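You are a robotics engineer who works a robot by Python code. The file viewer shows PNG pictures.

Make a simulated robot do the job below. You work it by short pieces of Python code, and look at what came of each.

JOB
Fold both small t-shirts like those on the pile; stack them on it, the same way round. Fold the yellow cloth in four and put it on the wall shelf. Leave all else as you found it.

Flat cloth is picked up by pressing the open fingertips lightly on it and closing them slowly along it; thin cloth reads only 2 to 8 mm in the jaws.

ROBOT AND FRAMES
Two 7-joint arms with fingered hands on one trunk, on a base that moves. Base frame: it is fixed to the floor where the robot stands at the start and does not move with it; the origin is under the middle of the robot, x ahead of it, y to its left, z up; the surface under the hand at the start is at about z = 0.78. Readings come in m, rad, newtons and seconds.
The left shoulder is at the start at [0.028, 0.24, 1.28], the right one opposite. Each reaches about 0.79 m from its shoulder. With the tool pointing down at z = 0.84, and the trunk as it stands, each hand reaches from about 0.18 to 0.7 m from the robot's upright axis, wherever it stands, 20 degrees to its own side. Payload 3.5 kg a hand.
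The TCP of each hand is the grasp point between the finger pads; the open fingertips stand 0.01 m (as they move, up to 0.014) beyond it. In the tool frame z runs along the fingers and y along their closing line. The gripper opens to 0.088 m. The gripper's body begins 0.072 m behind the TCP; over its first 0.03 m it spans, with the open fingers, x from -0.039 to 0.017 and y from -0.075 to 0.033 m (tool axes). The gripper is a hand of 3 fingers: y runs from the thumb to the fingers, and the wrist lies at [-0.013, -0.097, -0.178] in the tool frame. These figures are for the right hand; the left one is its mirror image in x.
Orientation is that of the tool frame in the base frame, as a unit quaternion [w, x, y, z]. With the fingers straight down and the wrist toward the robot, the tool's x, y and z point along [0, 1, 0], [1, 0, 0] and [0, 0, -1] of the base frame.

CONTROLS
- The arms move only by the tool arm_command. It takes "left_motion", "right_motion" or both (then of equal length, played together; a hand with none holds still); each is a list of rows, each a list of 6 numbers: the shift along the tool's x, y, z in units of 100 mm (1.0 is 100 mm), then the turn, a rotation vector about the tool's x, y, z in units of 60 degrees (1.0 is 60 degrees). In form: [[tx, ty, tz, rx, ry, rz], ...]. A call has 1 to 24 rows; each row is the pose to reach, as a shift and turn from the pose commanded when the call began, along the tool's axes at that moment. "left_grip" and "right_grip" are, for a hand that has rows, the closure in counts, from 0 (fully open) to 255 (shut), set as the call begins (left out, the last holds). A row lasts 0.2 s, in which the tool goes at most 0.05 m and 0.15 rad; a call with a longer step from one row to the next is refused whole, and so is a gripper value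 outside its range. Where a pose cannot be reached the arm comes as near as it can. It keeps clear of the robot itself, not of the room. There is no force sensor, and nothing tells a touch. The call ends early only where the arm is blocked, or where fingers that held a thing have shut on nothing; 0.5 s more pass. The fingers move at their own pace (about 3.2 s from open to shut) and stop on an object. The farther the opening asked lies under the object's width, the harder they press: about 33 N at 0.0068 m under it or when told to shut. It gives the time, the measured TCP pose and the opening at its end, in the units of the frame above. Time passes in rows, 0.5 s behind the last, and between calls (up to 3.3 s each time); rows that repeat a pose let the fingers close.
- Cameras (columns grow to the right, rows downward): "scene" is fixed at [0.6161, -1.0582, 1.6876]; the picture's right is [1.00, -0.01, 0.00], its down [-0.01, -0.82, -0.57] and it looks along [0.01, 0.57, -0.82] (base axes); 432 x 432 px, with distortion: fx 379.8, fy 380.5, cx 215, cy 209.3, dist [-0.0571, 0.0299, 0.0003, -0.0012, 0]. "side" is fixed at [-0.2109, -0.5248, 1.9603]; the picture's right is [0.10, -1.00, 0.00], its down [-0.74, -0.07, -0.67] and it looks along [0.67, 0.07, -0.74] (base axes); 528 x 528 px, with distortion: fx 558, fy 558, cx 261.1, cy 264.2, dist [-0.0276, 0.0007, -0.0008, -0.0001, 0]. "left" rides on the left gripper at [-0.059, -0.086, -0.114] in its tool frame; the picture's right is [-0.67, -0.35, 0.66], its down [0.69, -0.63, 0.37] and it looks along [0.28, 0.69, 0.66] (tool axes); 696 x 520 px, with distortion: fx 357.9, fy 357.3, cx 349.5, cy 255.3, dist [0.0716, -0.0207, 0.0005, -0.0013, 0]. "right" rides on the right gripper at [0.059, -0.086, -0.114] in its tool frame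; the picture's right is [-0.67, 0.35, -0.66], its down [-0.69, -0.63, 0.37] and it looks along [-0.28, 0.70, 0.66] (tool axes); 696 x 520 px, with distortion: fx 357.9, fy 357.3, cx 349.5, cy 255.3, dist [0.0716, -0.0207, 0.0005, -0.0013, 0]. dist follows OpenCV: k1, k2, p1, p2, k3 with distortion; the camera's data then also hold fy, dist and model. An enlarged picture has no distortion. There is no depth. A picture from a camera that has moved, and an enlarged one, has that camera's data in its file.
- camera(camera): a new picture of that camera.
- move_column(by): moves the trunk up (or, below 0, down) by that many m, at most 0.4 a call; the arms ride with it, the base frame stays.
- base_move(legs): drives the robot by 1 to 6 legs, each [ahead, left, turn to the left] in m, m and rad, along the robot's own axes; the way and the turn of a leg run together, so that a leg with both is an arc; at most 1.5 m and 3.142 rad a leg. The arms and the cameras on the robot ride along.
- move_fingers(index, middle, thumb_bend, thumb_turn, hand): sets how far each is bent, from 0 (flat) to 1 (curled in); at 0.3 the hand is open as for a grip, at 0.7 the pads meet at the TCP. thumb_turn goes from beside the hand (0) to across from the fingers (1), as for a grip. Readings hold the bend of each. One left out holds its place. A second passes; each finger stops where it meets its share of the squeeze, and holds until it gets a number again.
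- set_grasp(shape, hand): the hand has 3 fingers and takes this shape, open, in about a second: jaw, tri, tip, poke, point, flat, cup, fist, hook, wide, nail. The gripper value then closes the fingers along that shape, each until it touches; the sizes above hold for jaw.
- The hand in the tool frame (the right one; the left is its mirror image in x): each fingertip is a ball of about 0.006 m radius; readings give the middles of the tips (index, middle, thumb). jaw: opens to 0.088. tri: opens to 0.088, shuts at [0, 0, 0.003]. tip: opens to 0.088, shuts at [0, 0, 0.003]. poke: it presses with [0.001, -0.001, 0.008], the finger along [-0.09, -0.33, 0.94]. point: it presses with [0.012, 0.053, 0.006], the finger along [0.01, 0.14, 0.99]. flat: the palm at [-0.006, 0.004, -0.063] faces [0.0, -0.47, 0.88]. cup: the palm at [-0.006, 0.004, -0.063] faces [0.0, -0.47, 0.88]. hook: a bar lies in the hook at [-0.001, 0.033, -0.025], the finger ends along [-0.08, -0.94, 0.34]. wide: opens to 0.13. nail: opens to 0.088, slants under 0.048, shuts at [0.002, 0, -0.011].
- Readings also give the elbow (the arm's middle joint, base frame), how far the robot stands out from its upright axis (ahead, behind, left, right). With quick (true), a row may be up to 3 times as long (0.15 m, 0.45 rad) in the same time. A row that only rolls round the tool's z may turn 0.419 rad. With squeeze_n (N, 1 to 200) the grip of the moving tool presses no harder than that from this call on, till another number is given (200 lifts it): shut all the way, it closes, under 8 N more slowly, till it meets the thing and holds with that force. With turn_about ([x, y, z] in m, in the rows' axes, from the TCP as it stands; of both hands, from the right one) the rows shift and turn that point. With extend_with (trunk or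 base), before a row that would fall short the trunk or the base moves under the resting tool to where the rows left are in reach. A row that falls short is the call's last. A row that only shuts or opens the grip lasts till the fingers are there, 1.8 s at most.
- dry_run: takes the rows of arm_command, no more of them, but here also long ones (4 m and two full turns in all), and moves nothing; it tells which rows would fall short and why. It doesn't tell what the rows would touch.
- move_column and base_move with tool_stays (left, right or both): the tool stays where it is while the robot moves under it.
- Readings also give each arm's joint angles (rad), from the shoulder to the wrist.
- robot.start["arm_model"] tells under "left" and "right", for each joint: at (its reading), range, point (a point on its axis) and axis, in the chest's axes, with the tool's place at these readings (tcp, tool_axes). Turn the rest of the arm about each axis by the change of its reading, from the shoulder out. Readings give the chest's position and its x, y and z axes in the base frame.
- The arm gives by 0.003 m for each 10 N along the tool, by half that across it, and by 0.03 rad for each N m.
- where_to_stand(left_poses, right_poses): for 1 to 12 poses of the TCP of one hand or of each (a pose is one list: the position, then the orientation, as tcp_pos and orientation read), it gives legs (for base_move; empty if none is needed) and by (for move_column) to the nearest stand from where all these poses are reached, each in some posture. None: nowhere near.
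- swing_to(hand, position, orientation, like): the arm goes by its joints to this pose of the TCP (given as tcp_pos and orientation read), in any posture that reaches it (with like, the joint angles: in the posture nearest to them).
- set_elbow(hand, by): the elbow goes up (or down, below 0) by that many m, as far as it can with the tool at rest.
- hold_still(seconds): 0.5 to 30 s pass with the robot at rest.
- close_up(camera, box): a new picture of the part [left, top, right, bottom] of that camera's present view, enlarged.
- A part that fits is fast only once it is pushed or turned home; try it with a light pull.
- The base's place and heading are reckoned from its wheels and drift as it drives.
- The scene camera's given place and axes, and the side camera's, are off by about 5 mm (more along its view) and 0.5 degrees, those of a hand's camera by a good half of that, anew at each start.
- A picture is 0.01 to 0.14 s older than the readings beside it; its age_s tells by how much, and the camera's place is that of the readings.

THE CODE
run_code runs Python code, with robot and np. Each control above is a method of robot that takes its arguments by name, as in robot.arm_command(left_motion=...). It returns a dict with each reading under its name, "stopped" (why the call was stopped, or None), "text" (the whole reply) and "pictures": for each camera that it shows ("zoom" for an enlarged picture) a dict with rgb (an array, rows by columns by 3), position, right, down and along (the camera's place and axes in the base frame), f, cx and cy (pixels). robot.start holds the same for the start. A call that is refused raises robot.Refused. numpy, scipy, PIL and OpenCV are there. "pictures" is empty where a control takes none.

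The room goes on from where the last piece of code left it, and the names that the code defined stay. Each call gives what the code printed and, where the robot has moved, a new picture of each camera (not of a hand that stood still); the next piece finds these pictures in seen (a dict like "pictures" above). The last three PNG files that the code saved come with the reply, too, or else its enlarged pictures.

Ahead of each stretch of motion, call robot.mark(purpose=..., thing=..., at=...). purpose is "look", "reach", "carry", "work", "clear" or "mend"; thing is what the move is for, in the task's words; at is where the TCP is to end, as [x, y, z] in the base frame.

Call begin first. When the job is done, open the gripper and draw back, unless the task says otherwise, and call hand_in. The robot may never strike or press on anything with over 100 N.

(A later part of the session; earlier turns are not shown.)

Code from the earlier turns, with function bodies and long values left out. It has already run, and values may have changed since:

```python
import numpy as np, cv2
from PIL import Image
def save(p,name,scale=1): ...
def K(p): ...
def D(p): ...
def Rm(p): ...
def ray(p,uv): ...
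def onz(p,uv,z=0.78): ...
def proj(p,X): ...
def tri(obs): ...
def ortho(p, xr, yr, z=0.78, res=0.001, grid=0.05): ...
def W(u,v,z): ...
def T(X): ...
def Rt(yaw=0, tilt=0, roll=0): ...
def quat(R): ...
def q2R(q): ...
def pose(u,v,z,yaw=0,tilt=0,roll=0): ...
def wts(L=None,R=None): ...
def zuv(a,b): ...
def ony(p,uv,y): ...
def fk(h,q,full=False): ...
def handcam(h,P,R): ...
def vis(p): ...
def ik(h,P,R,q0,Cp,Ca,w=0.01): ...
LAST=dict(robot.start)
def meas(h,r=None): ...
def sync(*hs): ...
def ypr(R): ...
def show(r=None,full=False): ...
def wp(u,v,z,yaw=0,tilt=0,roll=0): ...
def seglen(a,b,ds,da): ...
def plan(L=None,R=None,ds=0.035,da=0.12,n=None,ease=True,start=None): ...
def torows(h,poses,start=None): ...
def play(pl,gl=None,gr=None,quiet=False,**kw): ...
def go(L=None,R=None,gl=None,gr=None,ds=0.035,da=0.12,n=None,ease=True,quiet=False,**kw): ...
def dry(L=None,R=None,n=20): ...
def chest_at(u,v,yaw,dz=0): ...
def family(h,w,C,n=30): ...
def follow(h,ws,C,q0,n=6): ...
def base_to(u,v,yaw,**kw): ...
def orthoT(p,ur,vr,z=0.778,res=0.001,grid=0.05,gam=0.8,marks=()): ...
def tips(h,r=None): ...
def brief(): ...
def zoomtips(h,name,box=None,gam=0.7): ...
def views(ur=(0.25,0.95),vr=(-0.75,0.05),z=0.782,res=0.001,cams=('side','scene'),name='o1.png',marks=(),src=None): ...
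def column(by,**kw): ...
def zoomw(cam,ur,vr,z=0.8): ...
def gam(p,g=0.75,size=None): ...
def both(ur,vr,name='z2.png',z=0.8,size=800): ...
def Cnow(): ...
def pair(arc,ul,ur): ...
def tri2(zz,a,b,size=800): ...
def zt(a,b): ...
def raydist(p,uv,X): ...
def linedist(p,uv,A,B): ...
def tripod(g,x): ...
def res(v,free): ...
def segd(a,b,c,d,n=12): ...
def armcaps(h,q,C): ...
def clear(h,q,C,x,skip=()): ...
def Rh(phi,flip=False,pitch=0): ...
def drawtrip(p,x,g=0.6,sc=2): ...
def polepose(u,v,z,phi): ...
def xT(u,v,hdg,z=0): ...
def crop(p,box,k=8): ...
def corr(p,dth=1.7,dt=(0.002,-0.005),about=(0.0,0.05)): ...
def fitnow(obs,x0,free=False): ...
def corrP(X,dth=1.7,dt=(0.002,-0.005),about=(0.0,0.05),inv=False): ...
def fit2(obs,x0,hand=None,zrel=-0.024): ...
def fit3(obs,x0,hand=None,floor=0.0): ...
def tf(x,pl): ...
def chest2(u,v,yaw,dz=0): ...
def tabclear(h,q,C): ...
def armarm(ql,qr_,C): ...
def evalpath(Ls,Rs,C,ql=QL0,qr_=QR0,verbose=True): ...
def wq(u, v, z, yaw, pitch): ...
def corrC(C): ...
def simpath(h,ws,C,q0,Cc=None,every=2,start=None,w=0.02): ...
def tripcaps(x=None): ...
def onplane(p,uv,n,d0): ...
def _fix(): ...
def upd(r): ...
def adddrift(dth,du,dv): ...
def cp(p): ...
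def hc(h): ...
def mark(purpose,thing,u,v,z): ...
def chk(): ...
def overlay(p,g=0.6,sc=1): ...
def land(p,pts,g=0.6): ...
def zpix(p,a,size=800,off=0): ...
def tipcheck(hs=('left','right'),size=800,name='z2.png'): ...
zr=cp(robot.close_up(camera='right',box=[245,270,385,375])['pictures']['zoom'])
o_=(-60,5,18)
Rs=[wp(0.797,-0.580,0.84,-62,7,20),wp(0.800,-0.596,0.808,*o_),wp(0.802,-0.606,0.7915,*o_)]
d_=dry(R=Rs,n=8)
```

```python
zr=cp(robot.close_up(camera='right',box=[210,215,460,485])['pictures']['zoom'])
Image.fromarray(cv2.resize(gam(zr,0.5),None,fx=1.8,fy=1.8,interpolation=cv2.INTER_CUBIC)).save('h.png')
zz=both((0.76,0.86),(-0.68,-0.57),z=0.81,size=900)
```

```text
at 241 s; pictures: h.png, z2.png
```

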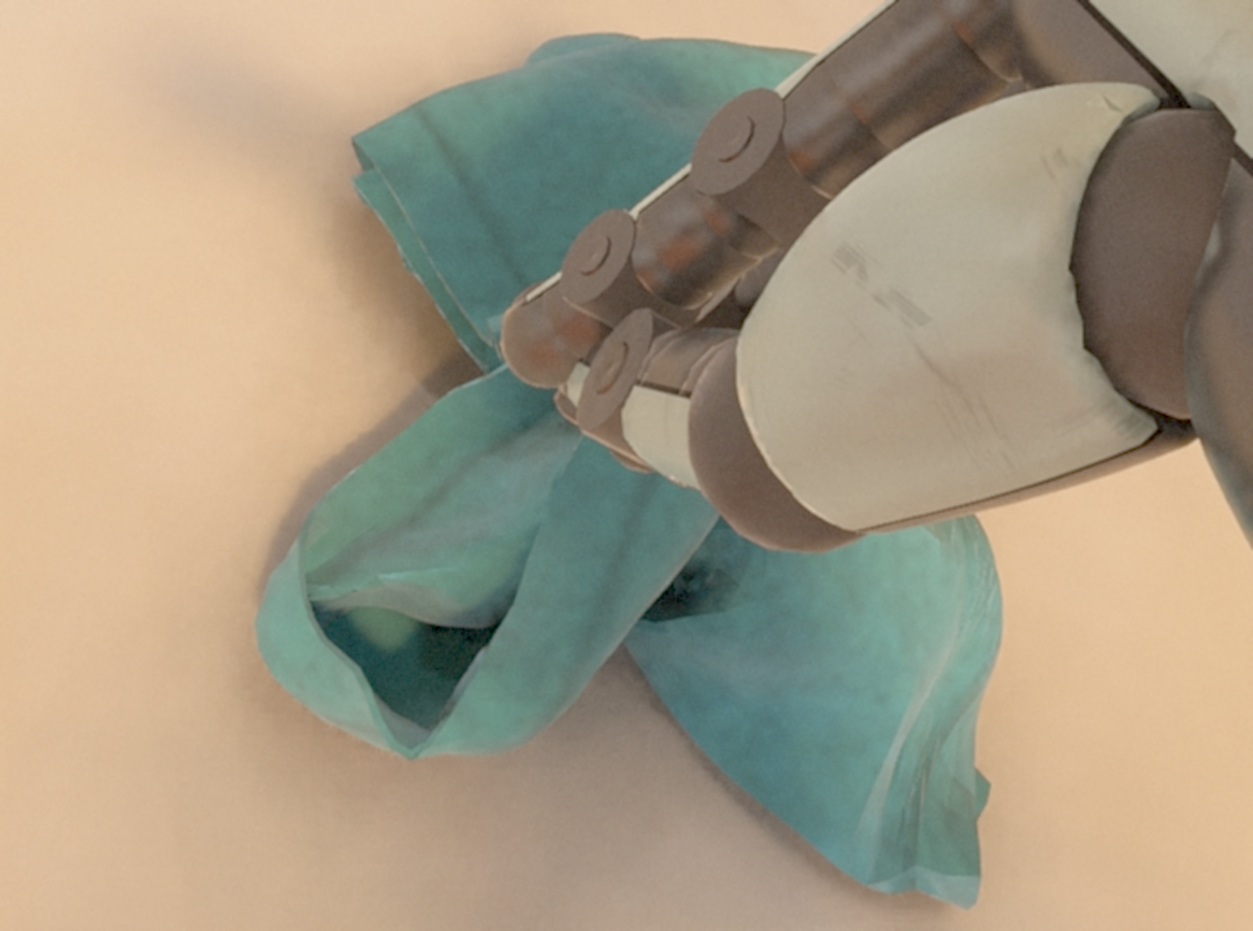

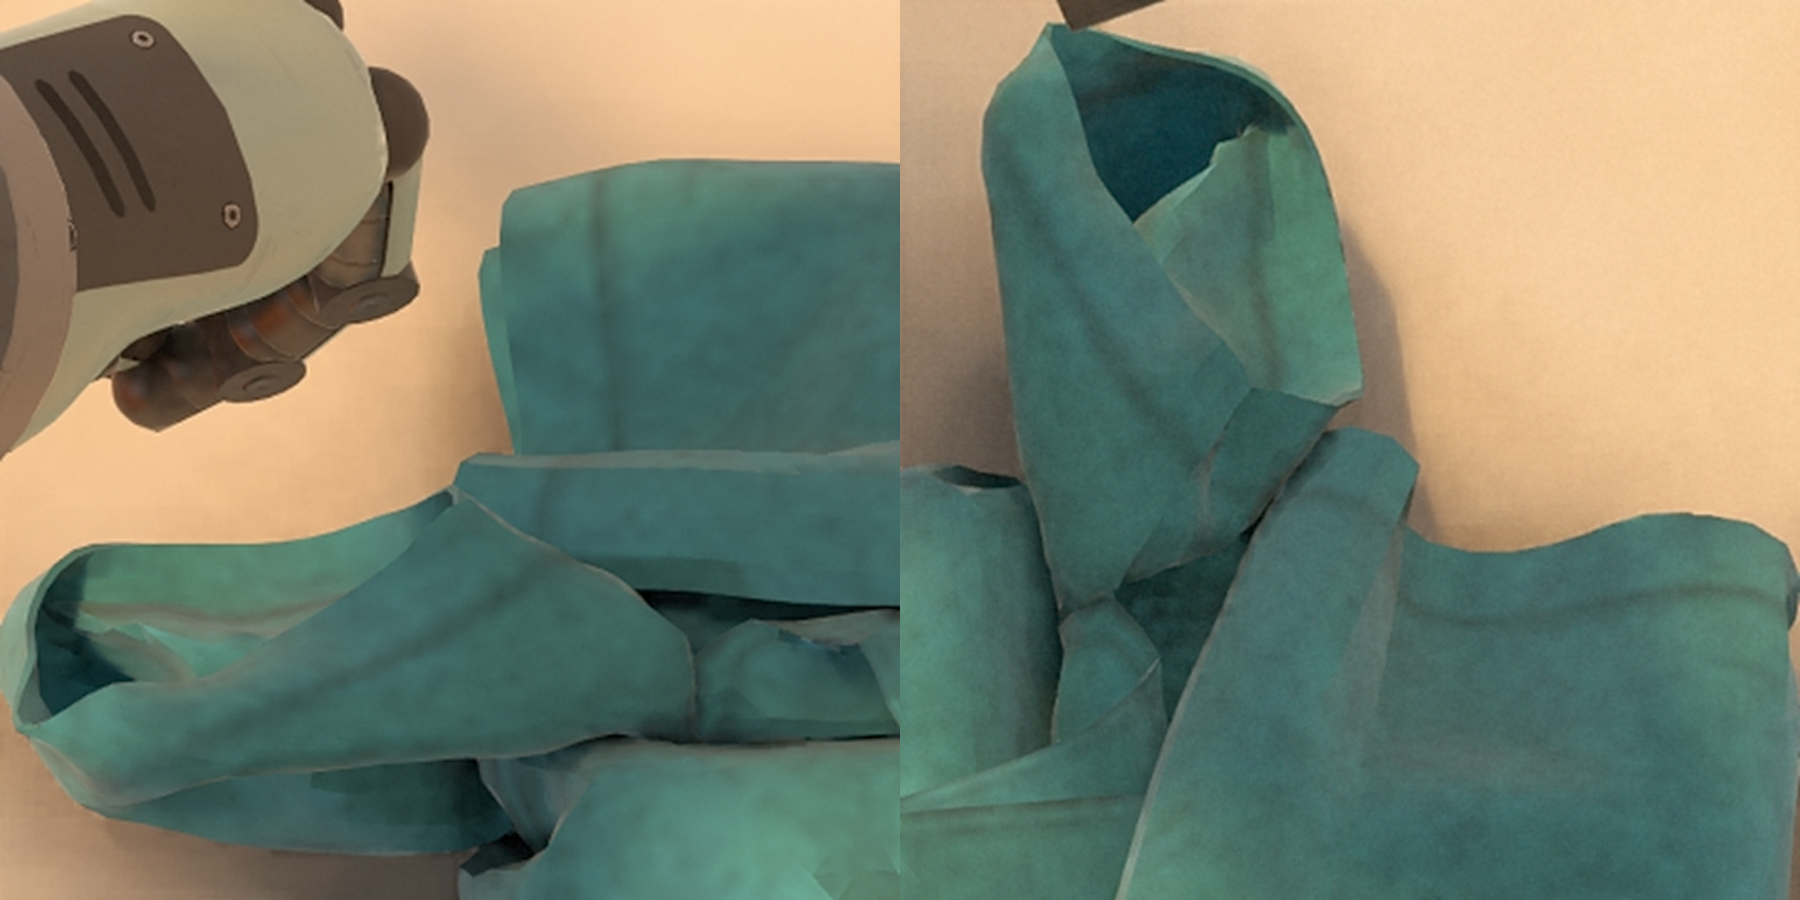

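```python
for nm,a,b in [('tip',(18,728),(1050,25)),('far wall',(80,548),(1285,100)),('near top',(455,495),(1255,390)),('near low',(105,805),(985,130))]: print(nm,tri2(zz,a,b,900))
for o in [(-10,15,0),(-10,20,0),(-20,15,0)]:
    q,e,pp=ik('right',*wp(0.795,-0.59,0.802,*o),np.array(LAST['right_joint angles']),*Cnow()); print('  ',o,'e%.3f'%e,q.round(2),T(pp[3]).round(2),T(pp[5]).round(2),round(tabclear('right',q,Cnow()),3))
```

```text
tip (array([ 0.749, -0.573,  0.8  ]), 0.0012)
far wall (array([ 0.786, -0.575,  0.795]), 0.0016)
near top (array([ 0.793, -0.624,  0.818]), 0.0005)
near low (array([ 0.743, -0.588,  0.795]), 0.0001)
   (-10, 15, 0) e0.000 [ 0.7   0.54  0.34  0.98  0.62 -0.91  0.14] [ 0.38 -0.5   0.94] [ 0.66 -0.58  0.95] 0.031
   (-10, 20, 0) e0.000 [ 0.63  0.58  0.24  1.03  0.62 -0.78  0.18] [ 0.36 -0.51  0.94] [ 0.64 -0.58  0.94] 0.018
   (-20, 15, 0) e0.000 [ 0.7   0.51  0.3   1.02  0.38 -0.94  0.46] [ 0.38 -0.49  0.94] [ 0.66 -0.55  0.95] 0.042
at 241 s; pictures: none, as the robot has not moved
```

```python
o_=(-25,8,0)
mark('mend','green t-shirt',0.753,-0.587,0.7915)
Rs=[wp(0.756,-0.583,0.855,-32,9,3),wp(0.753,-0.587,0.83,*o_)]
r=go(R=Rs,gr=140,n=7,quiet=True); brief()
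r=go(R=[wp(0.753,-0.587,0.7925,*o_)],n=3); chk(); brief(); print(tips('right').round(3))
zoomtips('right','h.png',gam=0.5)
zz=both((0.70,0.84),(-0.66,-0.53),z=0.80)
```

```text
l z 0.9299 d 0.0002 w 0.0468 tips [[0.0282, 0.0024], [0.0295, 0.0025], [-0.0296, 0.0032]] | r z 0.8296 d -0.0004 w 0.0400 tips [[0.0248, 0.0027], [0.0263, 0.0031], [-0.0268, 0.0022]]
t 243.6 stopped: None
  left uvz [ 0.6439 -0.2863  0.9301] ypr [-13.8  18.9   0.1] w 0.0468 cmd-meas [ 0.0005 -0.0001 -0.0004] elbow [0.44 0.04 1.12] q [1.67, 0.14, -1.46, 1.37, 0.9, -1.4, 1.94]
  right uvz [ 0.7528 -0.5872  0.7937] ypr [-25.    8.1   0.1] w 0.04 cmd-meas [ 0.0002  0.0002 -0.0012] elbow [ 0.36 -0.48  0.92] q [0.63, 0.43, 0.4, 1.21, 0.37, -1.23, 0.58]
  base [ 0.097 -0.15 ] 5.5 chest [ 0.11  -0.15   1.145] out [0.65, 0.25, 0.31, 0.54] trunk [-0.222, 0.232]
trip R (np.float64(0.216), 'upper5') L (np.float64(0.568), 'fore5') tab 0.206 0.046 aa (np.float64(0.1254484975227358), 'cam/fore')
l z 0.9301 d 0.0004 w 0.0468 tips [[0.0282, 0.0024], [0.0295, 0.0025], [-0.0296, 0.0032]] | r z 0.7937 d 0.0012 w 0.0400 tips [[0.0248, 0.0027], [0.0253, 0.0024], [-0.0268, 0.0022]]
[[ 0.778 -0.593  0.795]
 [ 0.771 -0.607  0.795]
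 [ 0.729 -0.577  0.788]]
at 244 s; pictures: scene, right, side, h.png, z2.png
```

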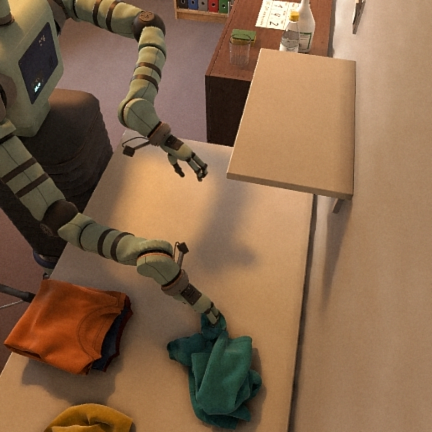

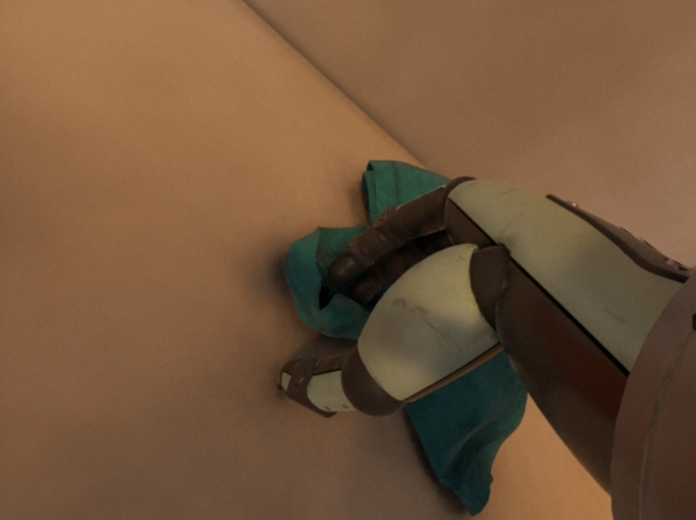

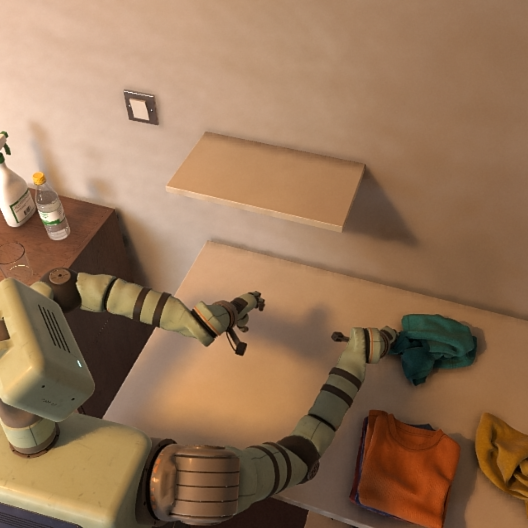

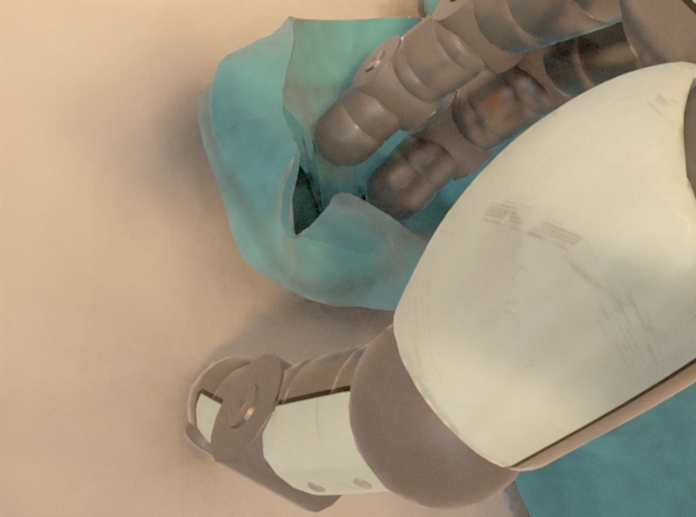

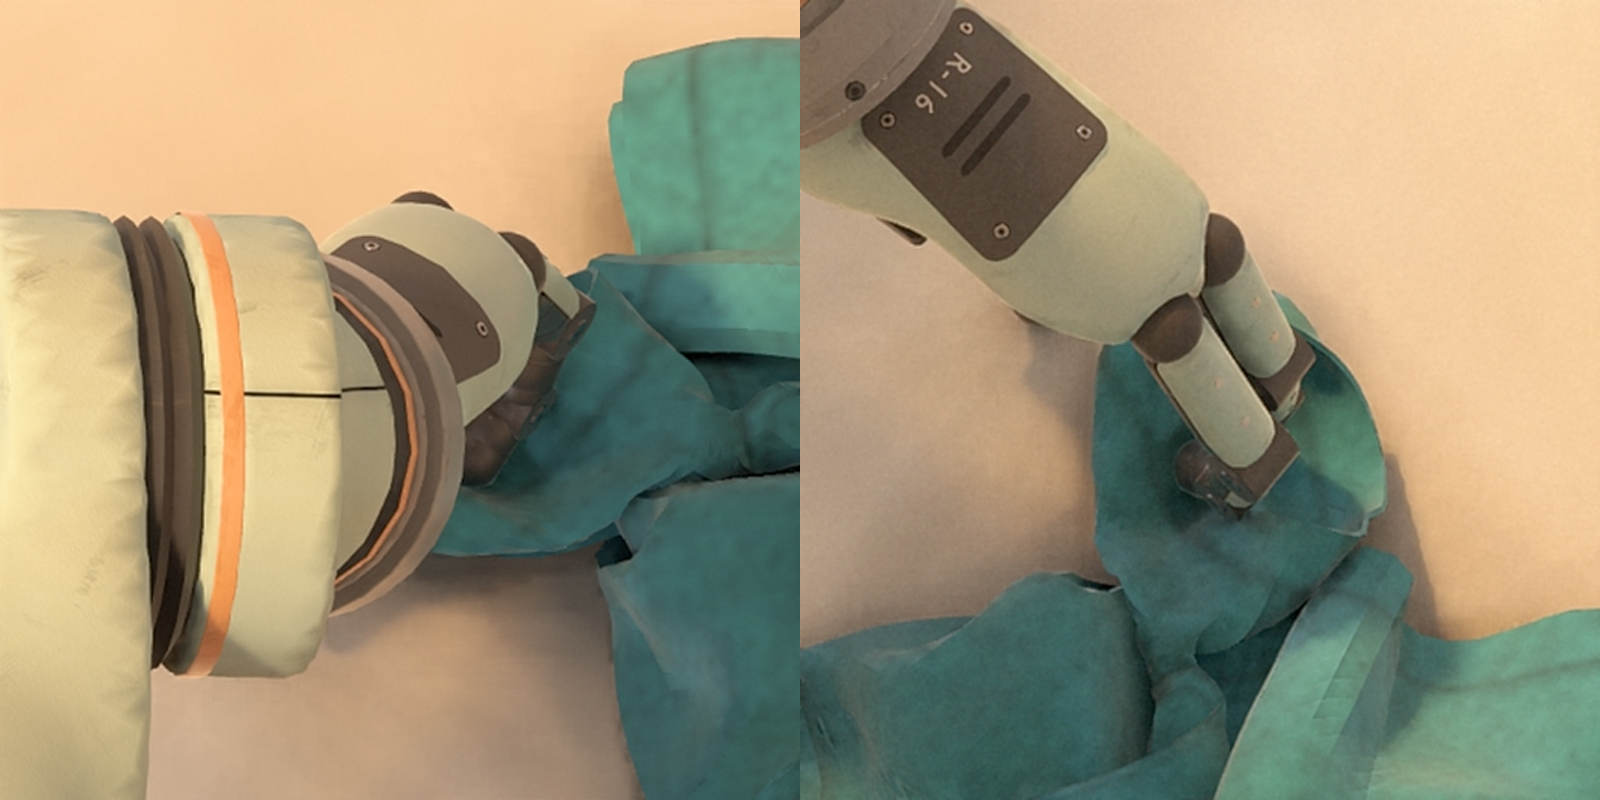

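```python
r=go(R=[wp(0.759,-0.590,0.790,*o_)],gr=255,n=8,quiet=True); brief()
i1=zoomtips('right',None,gam=0.5)
mark('carry','green t-shirt',0.735,-0.56,0.87)
r=go(R=[wp(0.752,-0.583,0.82,-25,10,0),wp(0.735,-0.56,0.87,-25,14,0)],ds=0.022); brief()
Image.fromarray(np.hstack([i1,zoomtips('right',None,gam=0.5)])).save('h.png')
```

```text
l z 0.9302 d 0.0005 w 0.0468 tips [[0.0282, 0.0024], [0.0295, 0.0025], [-0.0296, 0.0032]] | r z 0.7919 d 0.0019 w 0.0000 tips [[0.0005, 0.0028], [0.0001, 0.004], [-0.0018, 0.0018]]
t 249.5 stopped: None
  left uvz [ 0.6442 -0.2867  0.9299] ypr [-13.8  18.9   0.1] w 0.0468 cmd-meas [ 0.0002  0.0003 -0.0002] elbow [0.44 0.04 1.12] q [1.67, 0.14, -1.46, 1.37, 0.9, -1.4, 1.94]
  right uvz [ 0.7347 -0.5602  0.87  ] ypr [-25.2  14.    0. ] w 0.0 cmd-meas [0.0003 0.0002 0.    ] elbow [ 0.35 -0.46  0.9 ] q [0.59, 0.35, 0.43, 1.57, 0.37, -1.47, 0.65]
  base [ 0.097 -0.15 ] 5.5 chest [ 0.111 -0.15   1.145] out [0.62, 0.25, 0.31, 0.5] trunk [-0.222, 0.232]
l z 0.9299 d 0.0002 w 0.0468 tips [[0.0282, 0.0024], [0.0295, 0.0025], [-0.0296, 0.0032]] | r z 0.8700 d 0.0000 w 0.0000 tips [[0.0005, 0.0028], [0.0009, 0.005], [-0.0007, 0.0013]]
at 250 s; pictures: scene, right, side, h.png
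```

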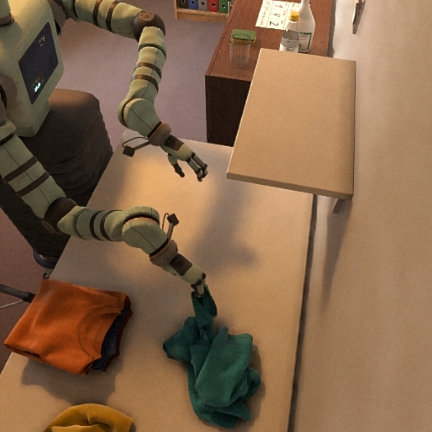

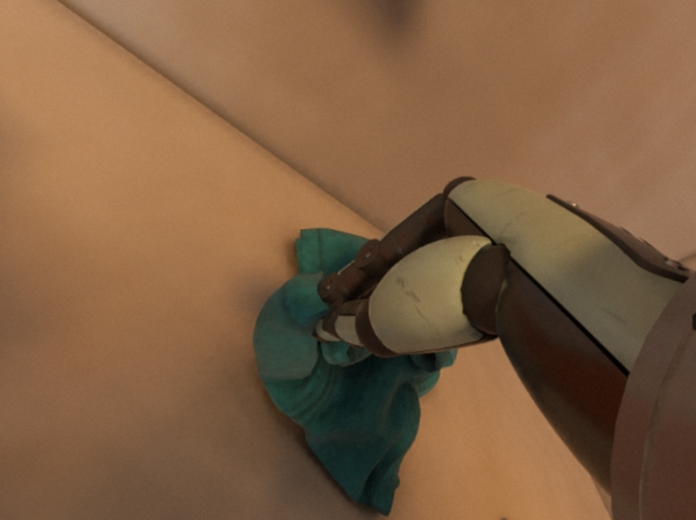

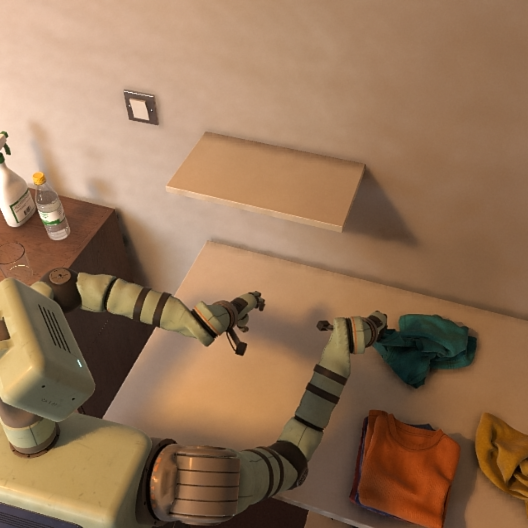

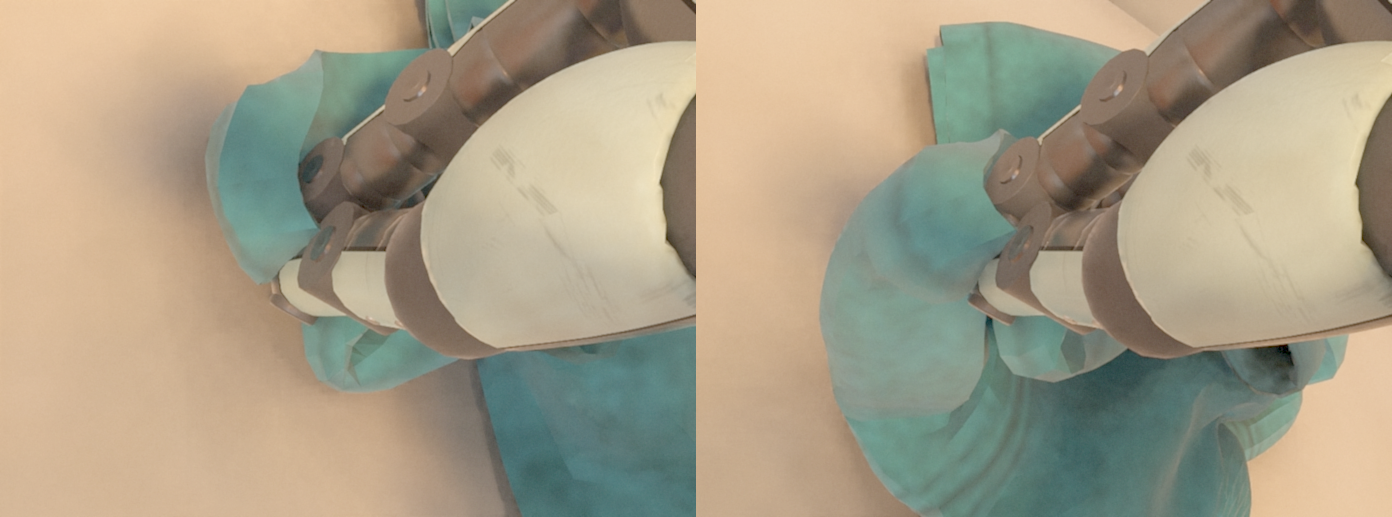

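```python
Rs=[wp(0.69,-0.51,0.98,-22,25,0),wp(0.645,-0.46,1.15,-15,42,0),wp(0.61,-0.42,1.30,-5,55,0),wp(0.58,-0.40,1.40,0,62,0)]
Ls=[wp(0.61,-0.24,0.95,-22,22),wp(0.57,-0.20,0.98,-32,30),wp(0.54,-0.17,1.01,-42,38),wp(0.52,-0.15,1.04,-50,45)]
print(dry(Ls,Rs)); evalpath(Ls,Rs,Cnow(),np.array(LAST['left_joint angles']),np.array(LAST['right_joint angles']))
zz=both((0.66,0.92),(-0.82,-0.50),z=0.82)
```

```text
every row is in reach
left fingertips at the last pose, as now bent (base frame): [[0.474, -0.29, 1.058], [0.486, -0.284, 1.058], [0.46, -0.251, 1.016]]
right fingertips at the last pose, as now bent (base frame): [[0.468, -0.52, 1.399], [0.466, -0.536, 1.398], [0.465, -0.528, 1.399]]
 L [ 0.61 -0.24  0.95] e0.000 q [ 1.6  0.4 -1.5  1.7  0.8 -1.4  1.9] el [0.45 0.11 1.13] tab 0.22 | R e0.000 q [ 0.6  0.3  0.4  2.   0.4 -1.7  0.7] el [ 0.34 -0.43  0.89] trip (np.float64(0.215), 'upper5') tab 0.05 | aa 0.112 palm/cam
 L [ 0.57 -0.2   0.98] e0.000 q [ 1.6  0.6 -1.5  2.1  0.6 -1.3  1.9] el [0.44 0.18 1.14] tab 0.23 | R e0.000 q [ 0.8  0.2  0.4  2.3  0.6 -2.1  0.7] el [ 0.41 -0.4   0.94] trip (np.float64(0.219), 'upper5') tab 0.09 | aa 0.145 cam/fore
 L [ 0.54 -0.17  1.01] e0.000 q [ 1.5  0.8 -1.4  2.3  0.3 -1.1  1.9] el [0.41 0.25 1.14] tab 0.24 | R e0.000 q [ 1.3  0.2  0.5  2.4  0.8 -2.4  0.7] el [ 0.48 -0.36  1.05] trip (np.float64(0.223), 'upper5') tab 0.21 | aa 0.107 fing/fore
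 L [ 0.52 -0.15  1.04] e0.000 q [ 1.4  1.  -1.4  2.4  0.1 -0.8  1.8] el [0.38 0.29 1.14] tab 0.25 | R e0.000 q [ 1.6  0.3  0.5  2.3  0.9 -2.5  0.7] el [ 0.5  -0.34  1.15] trip (np.float64(0.225), 'upper5') tab 0.21 | aa 0.117 fing/fore
at 252 s; pictures: scene, side, z2.png
```

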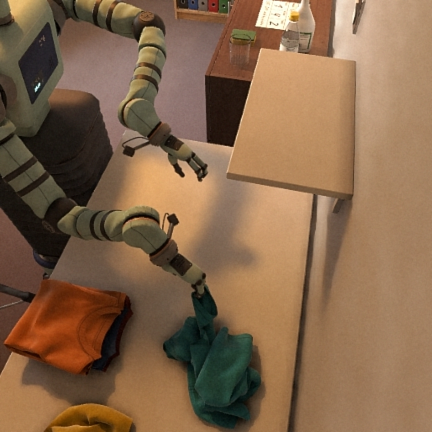

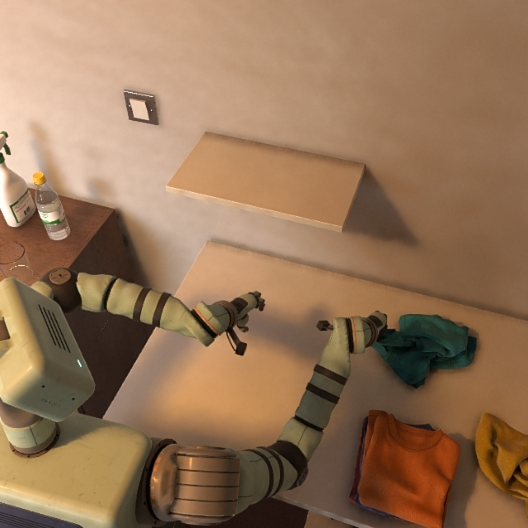

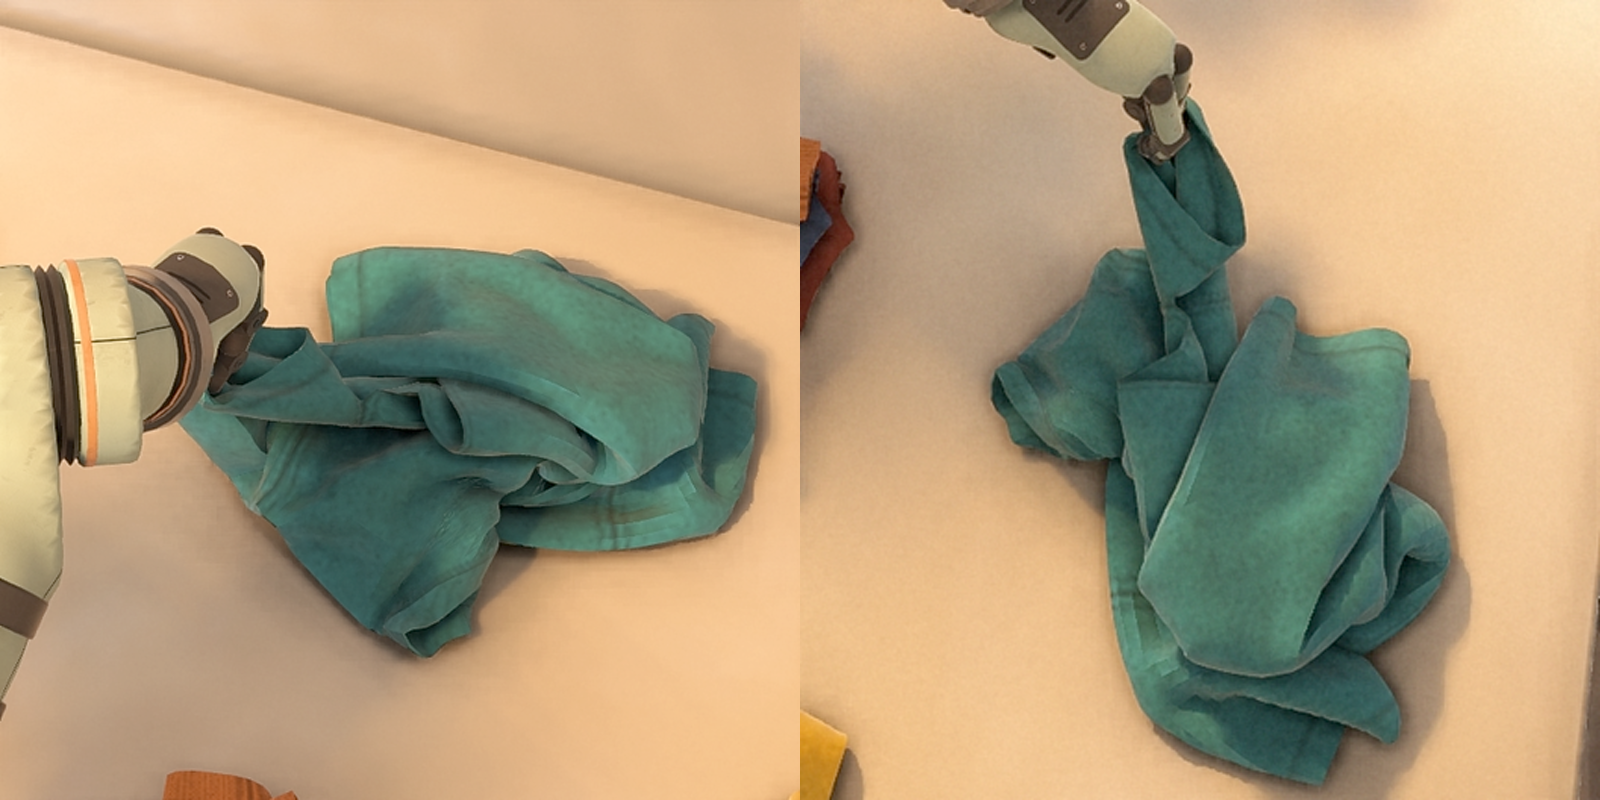

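```python
for Rs in ([wp(0.70,-0.51,0.98,-15,28,0),wp(0.665,-0.45,1.13,5,50,0),wp(0.65,-0.38,1.28,25,68,0),wp(0.64,-0.33,1.40,35,75,0)],
           [wp(0.70,-0.51,0.98,-10,22,-15),wp(0.665,-0.45,1.13,15,35,-25),wp(0.65,-0.38,1.28,35,55,-25),wp(0.64,-0.33,1.40,45,65,-20)],
           [wp(0.70,-0.51,0.98,-10,30,15),wp(0.665,-0.45,1.13,10,50,25),wp(0.65,-0.38,1.28,25,68,25),wp(0.64,-0.33,1.40,35,75,20)]):
    q=simpath('right',Rs,Cnow(),LAST['right_joint angles'],every=4); print()
```

```text
0 [ 0.73 -0.55  0.89] [-23.  16.   0.] e0.000 q [ 0.57  0.34  0.43  1.65  0.4  -1.48  0.64] el [ 0.34 -0.46  0.9 ] wr [ 0.59 -0.51  1.03] (np.float64(0.215), 'upper5') tab 0.06
4 [ 0.69 -0.5   1.01] [-11.  32.   1.] e0.000 q [ 0.52  0.34  0.42  2.07  0.6  -1.58  0.57] el [ 0.33 -0.46  0.89] wr [ 0.52 -0.48  1.11] (np.float64(0.214), 'upper5') tab 0.05
8 [ 0.66 -0.45  1.13] [ 6. 51.  0.] e0.000 q [ 0.58  0.45  0.48  2.26  0.92 -1.51  0.48] el [ 0.35 -0.49  0.91] wr [ 0.47 -0.48  1.17] (np.float64(0.215), 'upper5') tab 0.06
12 [ 0.65 -0.39  1.26] [21. 66.  1.] e0.000 q [ 0.81  0.54  0.49  2.21  1.17 -1.41  0.44] el [ 0.4  -0.49  0.97] wr [ 0.47 -0.48  1.24] (np.float64(0.219), 'upper5') tab 0.08
16 [ 0.64 -0.34  1.39] [34. 74.  0.] e0.000 q [ 1.16  0.61  0.4   2.03  1.26 -1.38  0.49] el [ 0.46 -0.47  1.06] wr [ 0.48 -0.46  1.34] (np.float64(0.223), 'upper5') tab 0.16
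17 [ 0.64 -0.33  1.4 ] [35. 75.  0.] e0.000 q [ 1.2   0.61  0.39  2.01  1.27 -1.38  0.49] el [ 0.47 -0.47  1.07] wr [ 0.49 -0.45  1.35] (np.float64(0.223), 'upper5') tab 0.18

0 [ 0.73 -0.55  0.89] [-23.  16.  -2.] e0.000 q [ 0.58  0.35  0.41  1.64  0.38 -1.51  0.64] el [ 0.35 -0.46  0.9 ] wr [ 0.6  -0.5   1.03] (np.float64(0.215), 'upper5') tab 0.06
4 [ 0.69 -0.5   1.01] [ -5.  25. -16.] e0.000 q [ 0.62  0.34  0.34  2.04  0.48 -1.8   0.51] el [ 0.36 -0.45  0.9 ] wr [ 0.54 -0.44  1.13] (np.float64(0.216), 'upper5') tab 0.06
8 [ 0.66 -0.45  1.13] [ 16.  36. -25.] e0.000 q [ 0.78  0.4   0.38  2.26  0.82 -2.    0.41] el [ 0.4  -0.45  0.94] wr [ 0.48 -0.43  1.21] (np.float64(0.218), 'upper5') tab 0.10
12 [ 0.65 -0.39  1.26] [ 32.  52. -24.] e0.000 q [ 1.02  0.43  0.45  2.25  1.08 -1.94  0.43] el [ 0.45 -0.44  1.  ] wr [ 0.46 -0.44  1.29] (np.float64(0.221), 'upper5') tab 0.14
16 [ 0.64 -0.34  1.39] [ 44.  64. -20.] e0.000 q [ 1.34  0.46  0.45  2.05  1.22 -1.87  0.47] el [ 0.49 -0.42  1.09] wr [ 0.46 -0.44  1.37] (np.float64(0.224), 'upper5') tab 0.22
17 [ 0.64 -0.33  1.4 ] [ 45.  65. -20.] e0.000 q [ 1.38  0.46  0.45  2.02  1.23 -1.85  0.47] el [ 0.49 -0.41  1.1 ] wr [ 0.47 -0.43  1.38] (np.float64(0.224), 'upper5') tab 0.22

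0 [ 0.73 -0.55  0.89] [-23.  16.   2.] e0.000 q [ 0.57  0.35  0.44  1.63  0.45 -1.46  0.62] el [ 0.34 -0.46  0.9 ] wr [ 0.59 -0.52  1.03] (np.float64(0.215), 'upper5') tab 0.06
4 [ 0.7  -0.51  0.99] [-9. 31. 16.] e0.000 q [ 0.46  0.41  0.54  1.94  0.96 -1.43  0.46] el [ 0.31 -0.49  0.89] wr [ 0.52 -0.54  1.08] (np.float64(0.213), 'upper5') tab 0.05
8 [ 0.67 -0.46  1.11] [ 7. 47. 24.] e0.000 q [ 0.52  0.53  0.62  2.    1.48 -1.4   0.33] el [ 0.33 -0.52  0.92] wr [ 0.5  -0.56  1.14] (np.float64(0.214), 'upper5') tab 0.04
12 [ 0.66 -0.4   1.23] [19. 62. 26.] e0.000 q [ 0.74  0.59  0.6   1.97  1.7  -1.36  0.28] el [ 0.39 -0.51  0.96] wr [ 0.51 -0.55  1.22] (np.float64(0.218), 'upper5') tab 0.06
16 [ 0.64 -0.35  1.35] [30. 72. 23.] e0.000 q [ 1.06  0.63  0.49  1.86  1.71 -1.31  0.31] el [ 0.45 -0.49  1.03] wr [ 0.53 -0.51  1.31] (np.float64(0.222), 'upper5') tab 0.14
18 [ 0.64 -0.33  1.4 ] [35. 75. 20.] e0.000 q [ 1.19  0.64  0.45  1.8   1.69 -1.29  0.32] el [ 0.47 -0.48  1.07] wr [ 0.53 -0.49  1.35] (np.float64(0.223), 'upper5') tab 0.17
at 252 s; pictures: none, as the robot has not moved
```

```python
Rs=[wp(0.70,-0.51,0.98,-15,28,0),wp(0.665,-0.45,1.13,5,50,0),wp(0.645,-0.38,1.28,25,68,0),wp(0.63,-0.33,1.40,35,75,0)]
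Ls=[wp(0.61,-0.24,0.94,-20,22),wp(0.58,-0.19,0.95,-28,27),wp(0.55,-0.15,0.96,-37,33),wp(0.53,-0.12,0.97,-45,38)]
d_=dry(Ls,Rs); print(d_)
mark('carry','green t-shirt',0.63,-0.33,1.40)
if d_.startswith('every'):
    r=go(Ls,Rs,ds=0.03); chk(); brief()
    def big(name='z2.png',boxes={'side':[200,130,480,410],'scene':[0,60,330,390]},size=900):
        zz={c:robot.close_up(camera=c,box=boxes[c])['pictures']['zoom'] for c in ('side','scene')}
        Image.fromarray(np.hstack([gam(zz[c],size=size) for c in ('side','scene')])).save(name); return zz
    zz=big()
```

```text
every row is in reach
left fingertips at the last pose, as now bent (base frame): [[0.494, -0.265, 0.985], [0.506, -0.258, 0.985], [0.474, -0.223, 0.949]]
right fingertips at the last pose, as now bent (base frame): [[0.53, -0.463, 1.399], [0.538, -0.477, 1.4], [0.532, -0.471, 1.4]]
t 257.4 stopped: None
  left uvz [ 0.5293 -0.1195  0.97  ] ypr [-44.7  37.9   0.1] w 0.0468 cmd-meas [ 0.0007 -0.0005  0.    ] elbow [0.37 0.29 1.13] q [1.41, 1.01, -1.53, 2.32, 0.04, -0.86, 1.89]
  right uvz [ 0.6287 -0.3302  1.4001] ypr [34.9 75.1  0.1] w 0.0 cmd-meas [ 0.0013  0.0002 -0.0001] elbow [ 0.46 -0.47  1.07] q [1.2, 0.62, 0.39, 2.05, 1.27, -1.4, 0.54]
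  base [ 0.097 -0.15 ] 5.5 chest [ 0.111 -0.148  1.145] out [0.53, 0.25, 0.48, 0.42] trunk [-0.222, 0.232]
trip R (np.float64(0.224), 'upper5') L (np.float64(0.583), 'upper5') tab 0.202 0.175 aa (np.float64(0.2728834128510235), 'fing/upper')
l z 0.9700 d 0.0000 w 0.0468 tips [[0.0282, 0.0024], [0.0295, 0.0025], [-0.0296, 0.0032]] | r z 1.4001 d 0.0001 w 0.0000 tips [[0.0014, 0.0031], [0.0009, 0.005], [0.0003, 0.0013]]
at 259 s; pictures: scene, right, left, side, z2.png
```

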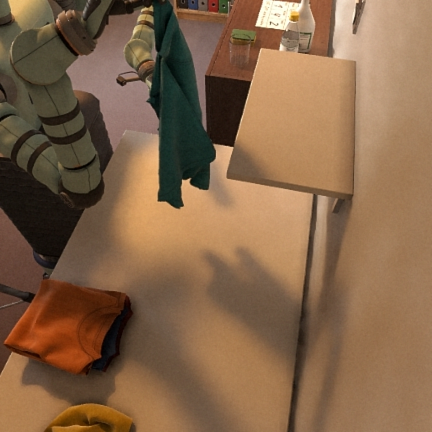

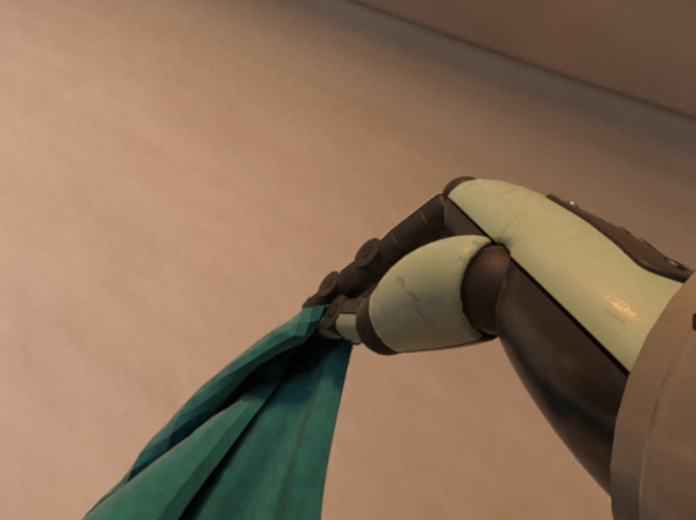

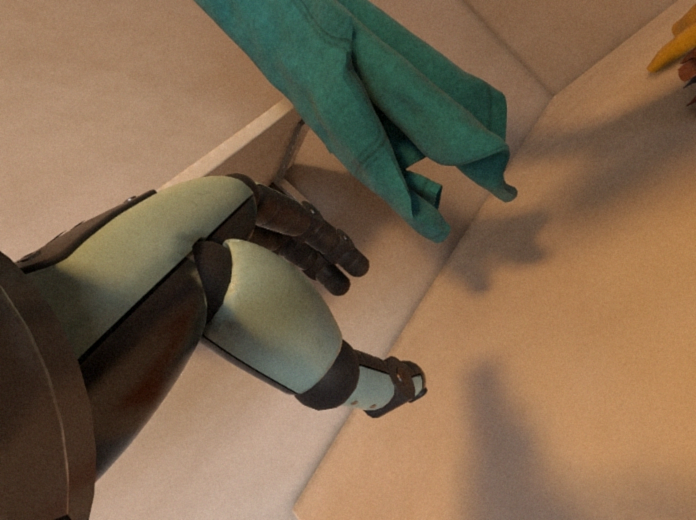

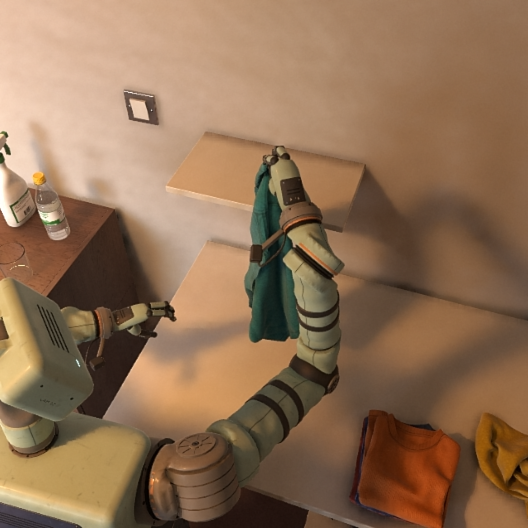

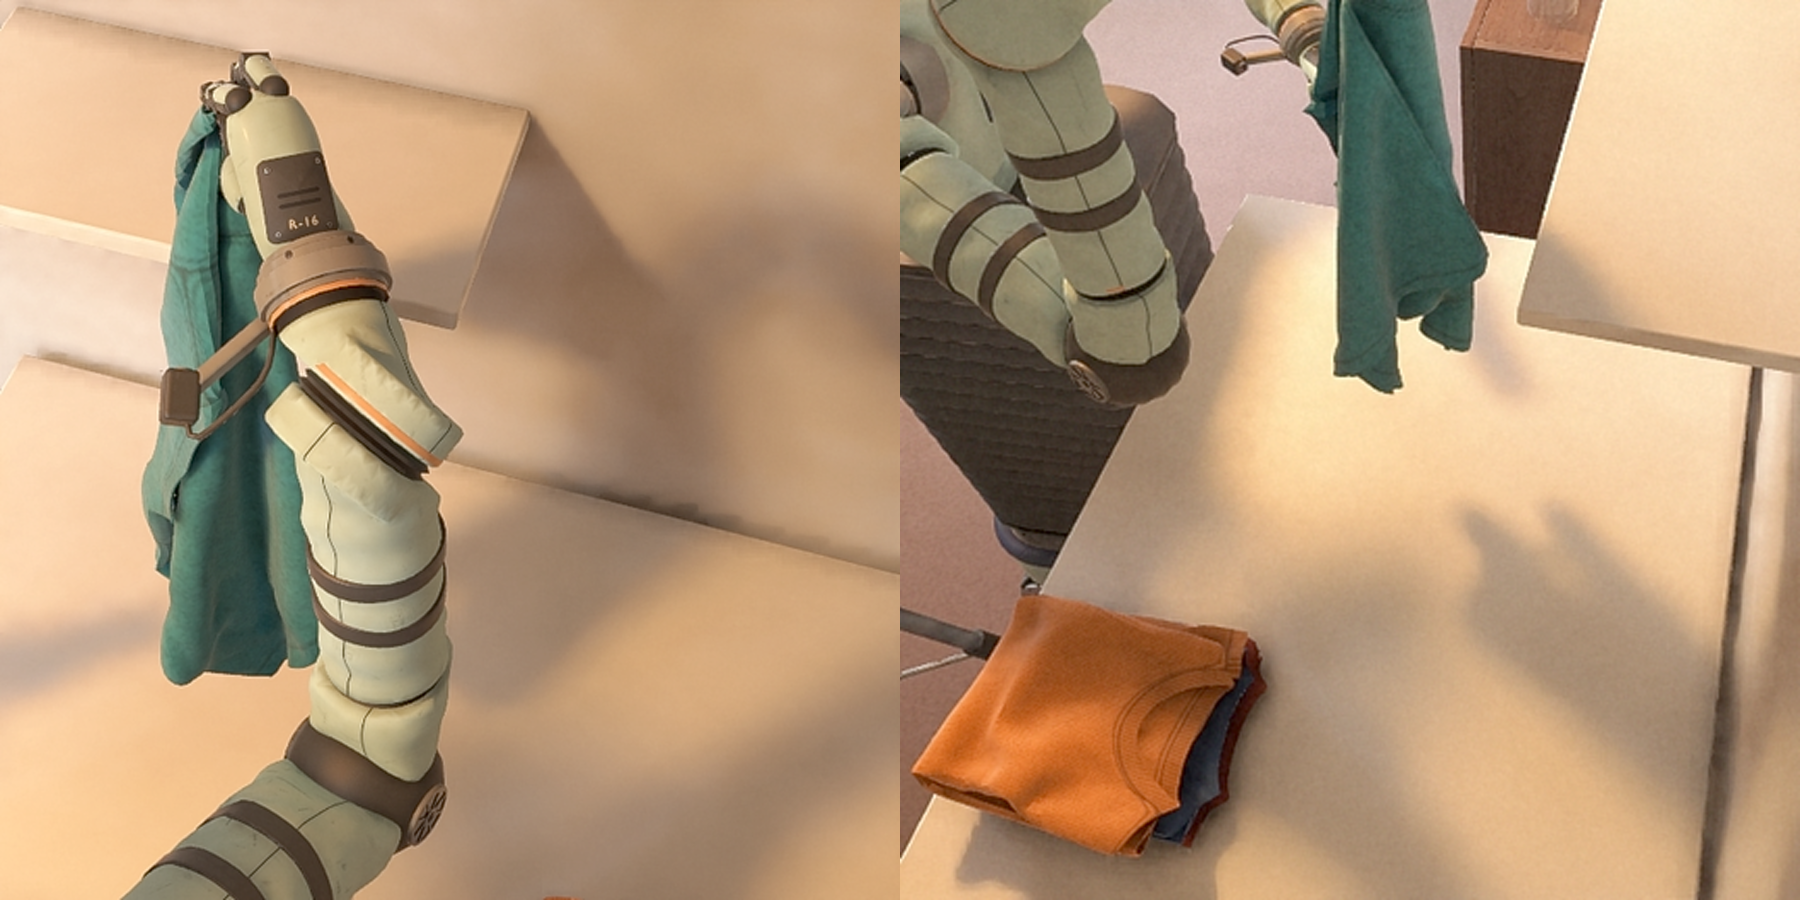

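```python
zs=robot.close_up(camera='side',box=[170,150,370,350])['pictures']['zoom']
zc=robot.close_up(camera='scene',box=[70,0,285,215])['pictures']['zoom']
zz={'side':zs,'scene':zc}
Image.fromarray(np.hstack([gam(zs,0.6,1000),gam(zc,0.6,1000)])).save('z2.png')
zl=cp(robot.close_up(camera='left',box=[190,0,530,255])['pictures']['zoom'])
Image.fromarray(cv2.resize(gam(zl,0.5),None,fx=2,fy=2,interpolation=cv2.INTER_CUBIC)).save('h.png')
```

```text
at 260 s; pictures: z2.png, h.png
```

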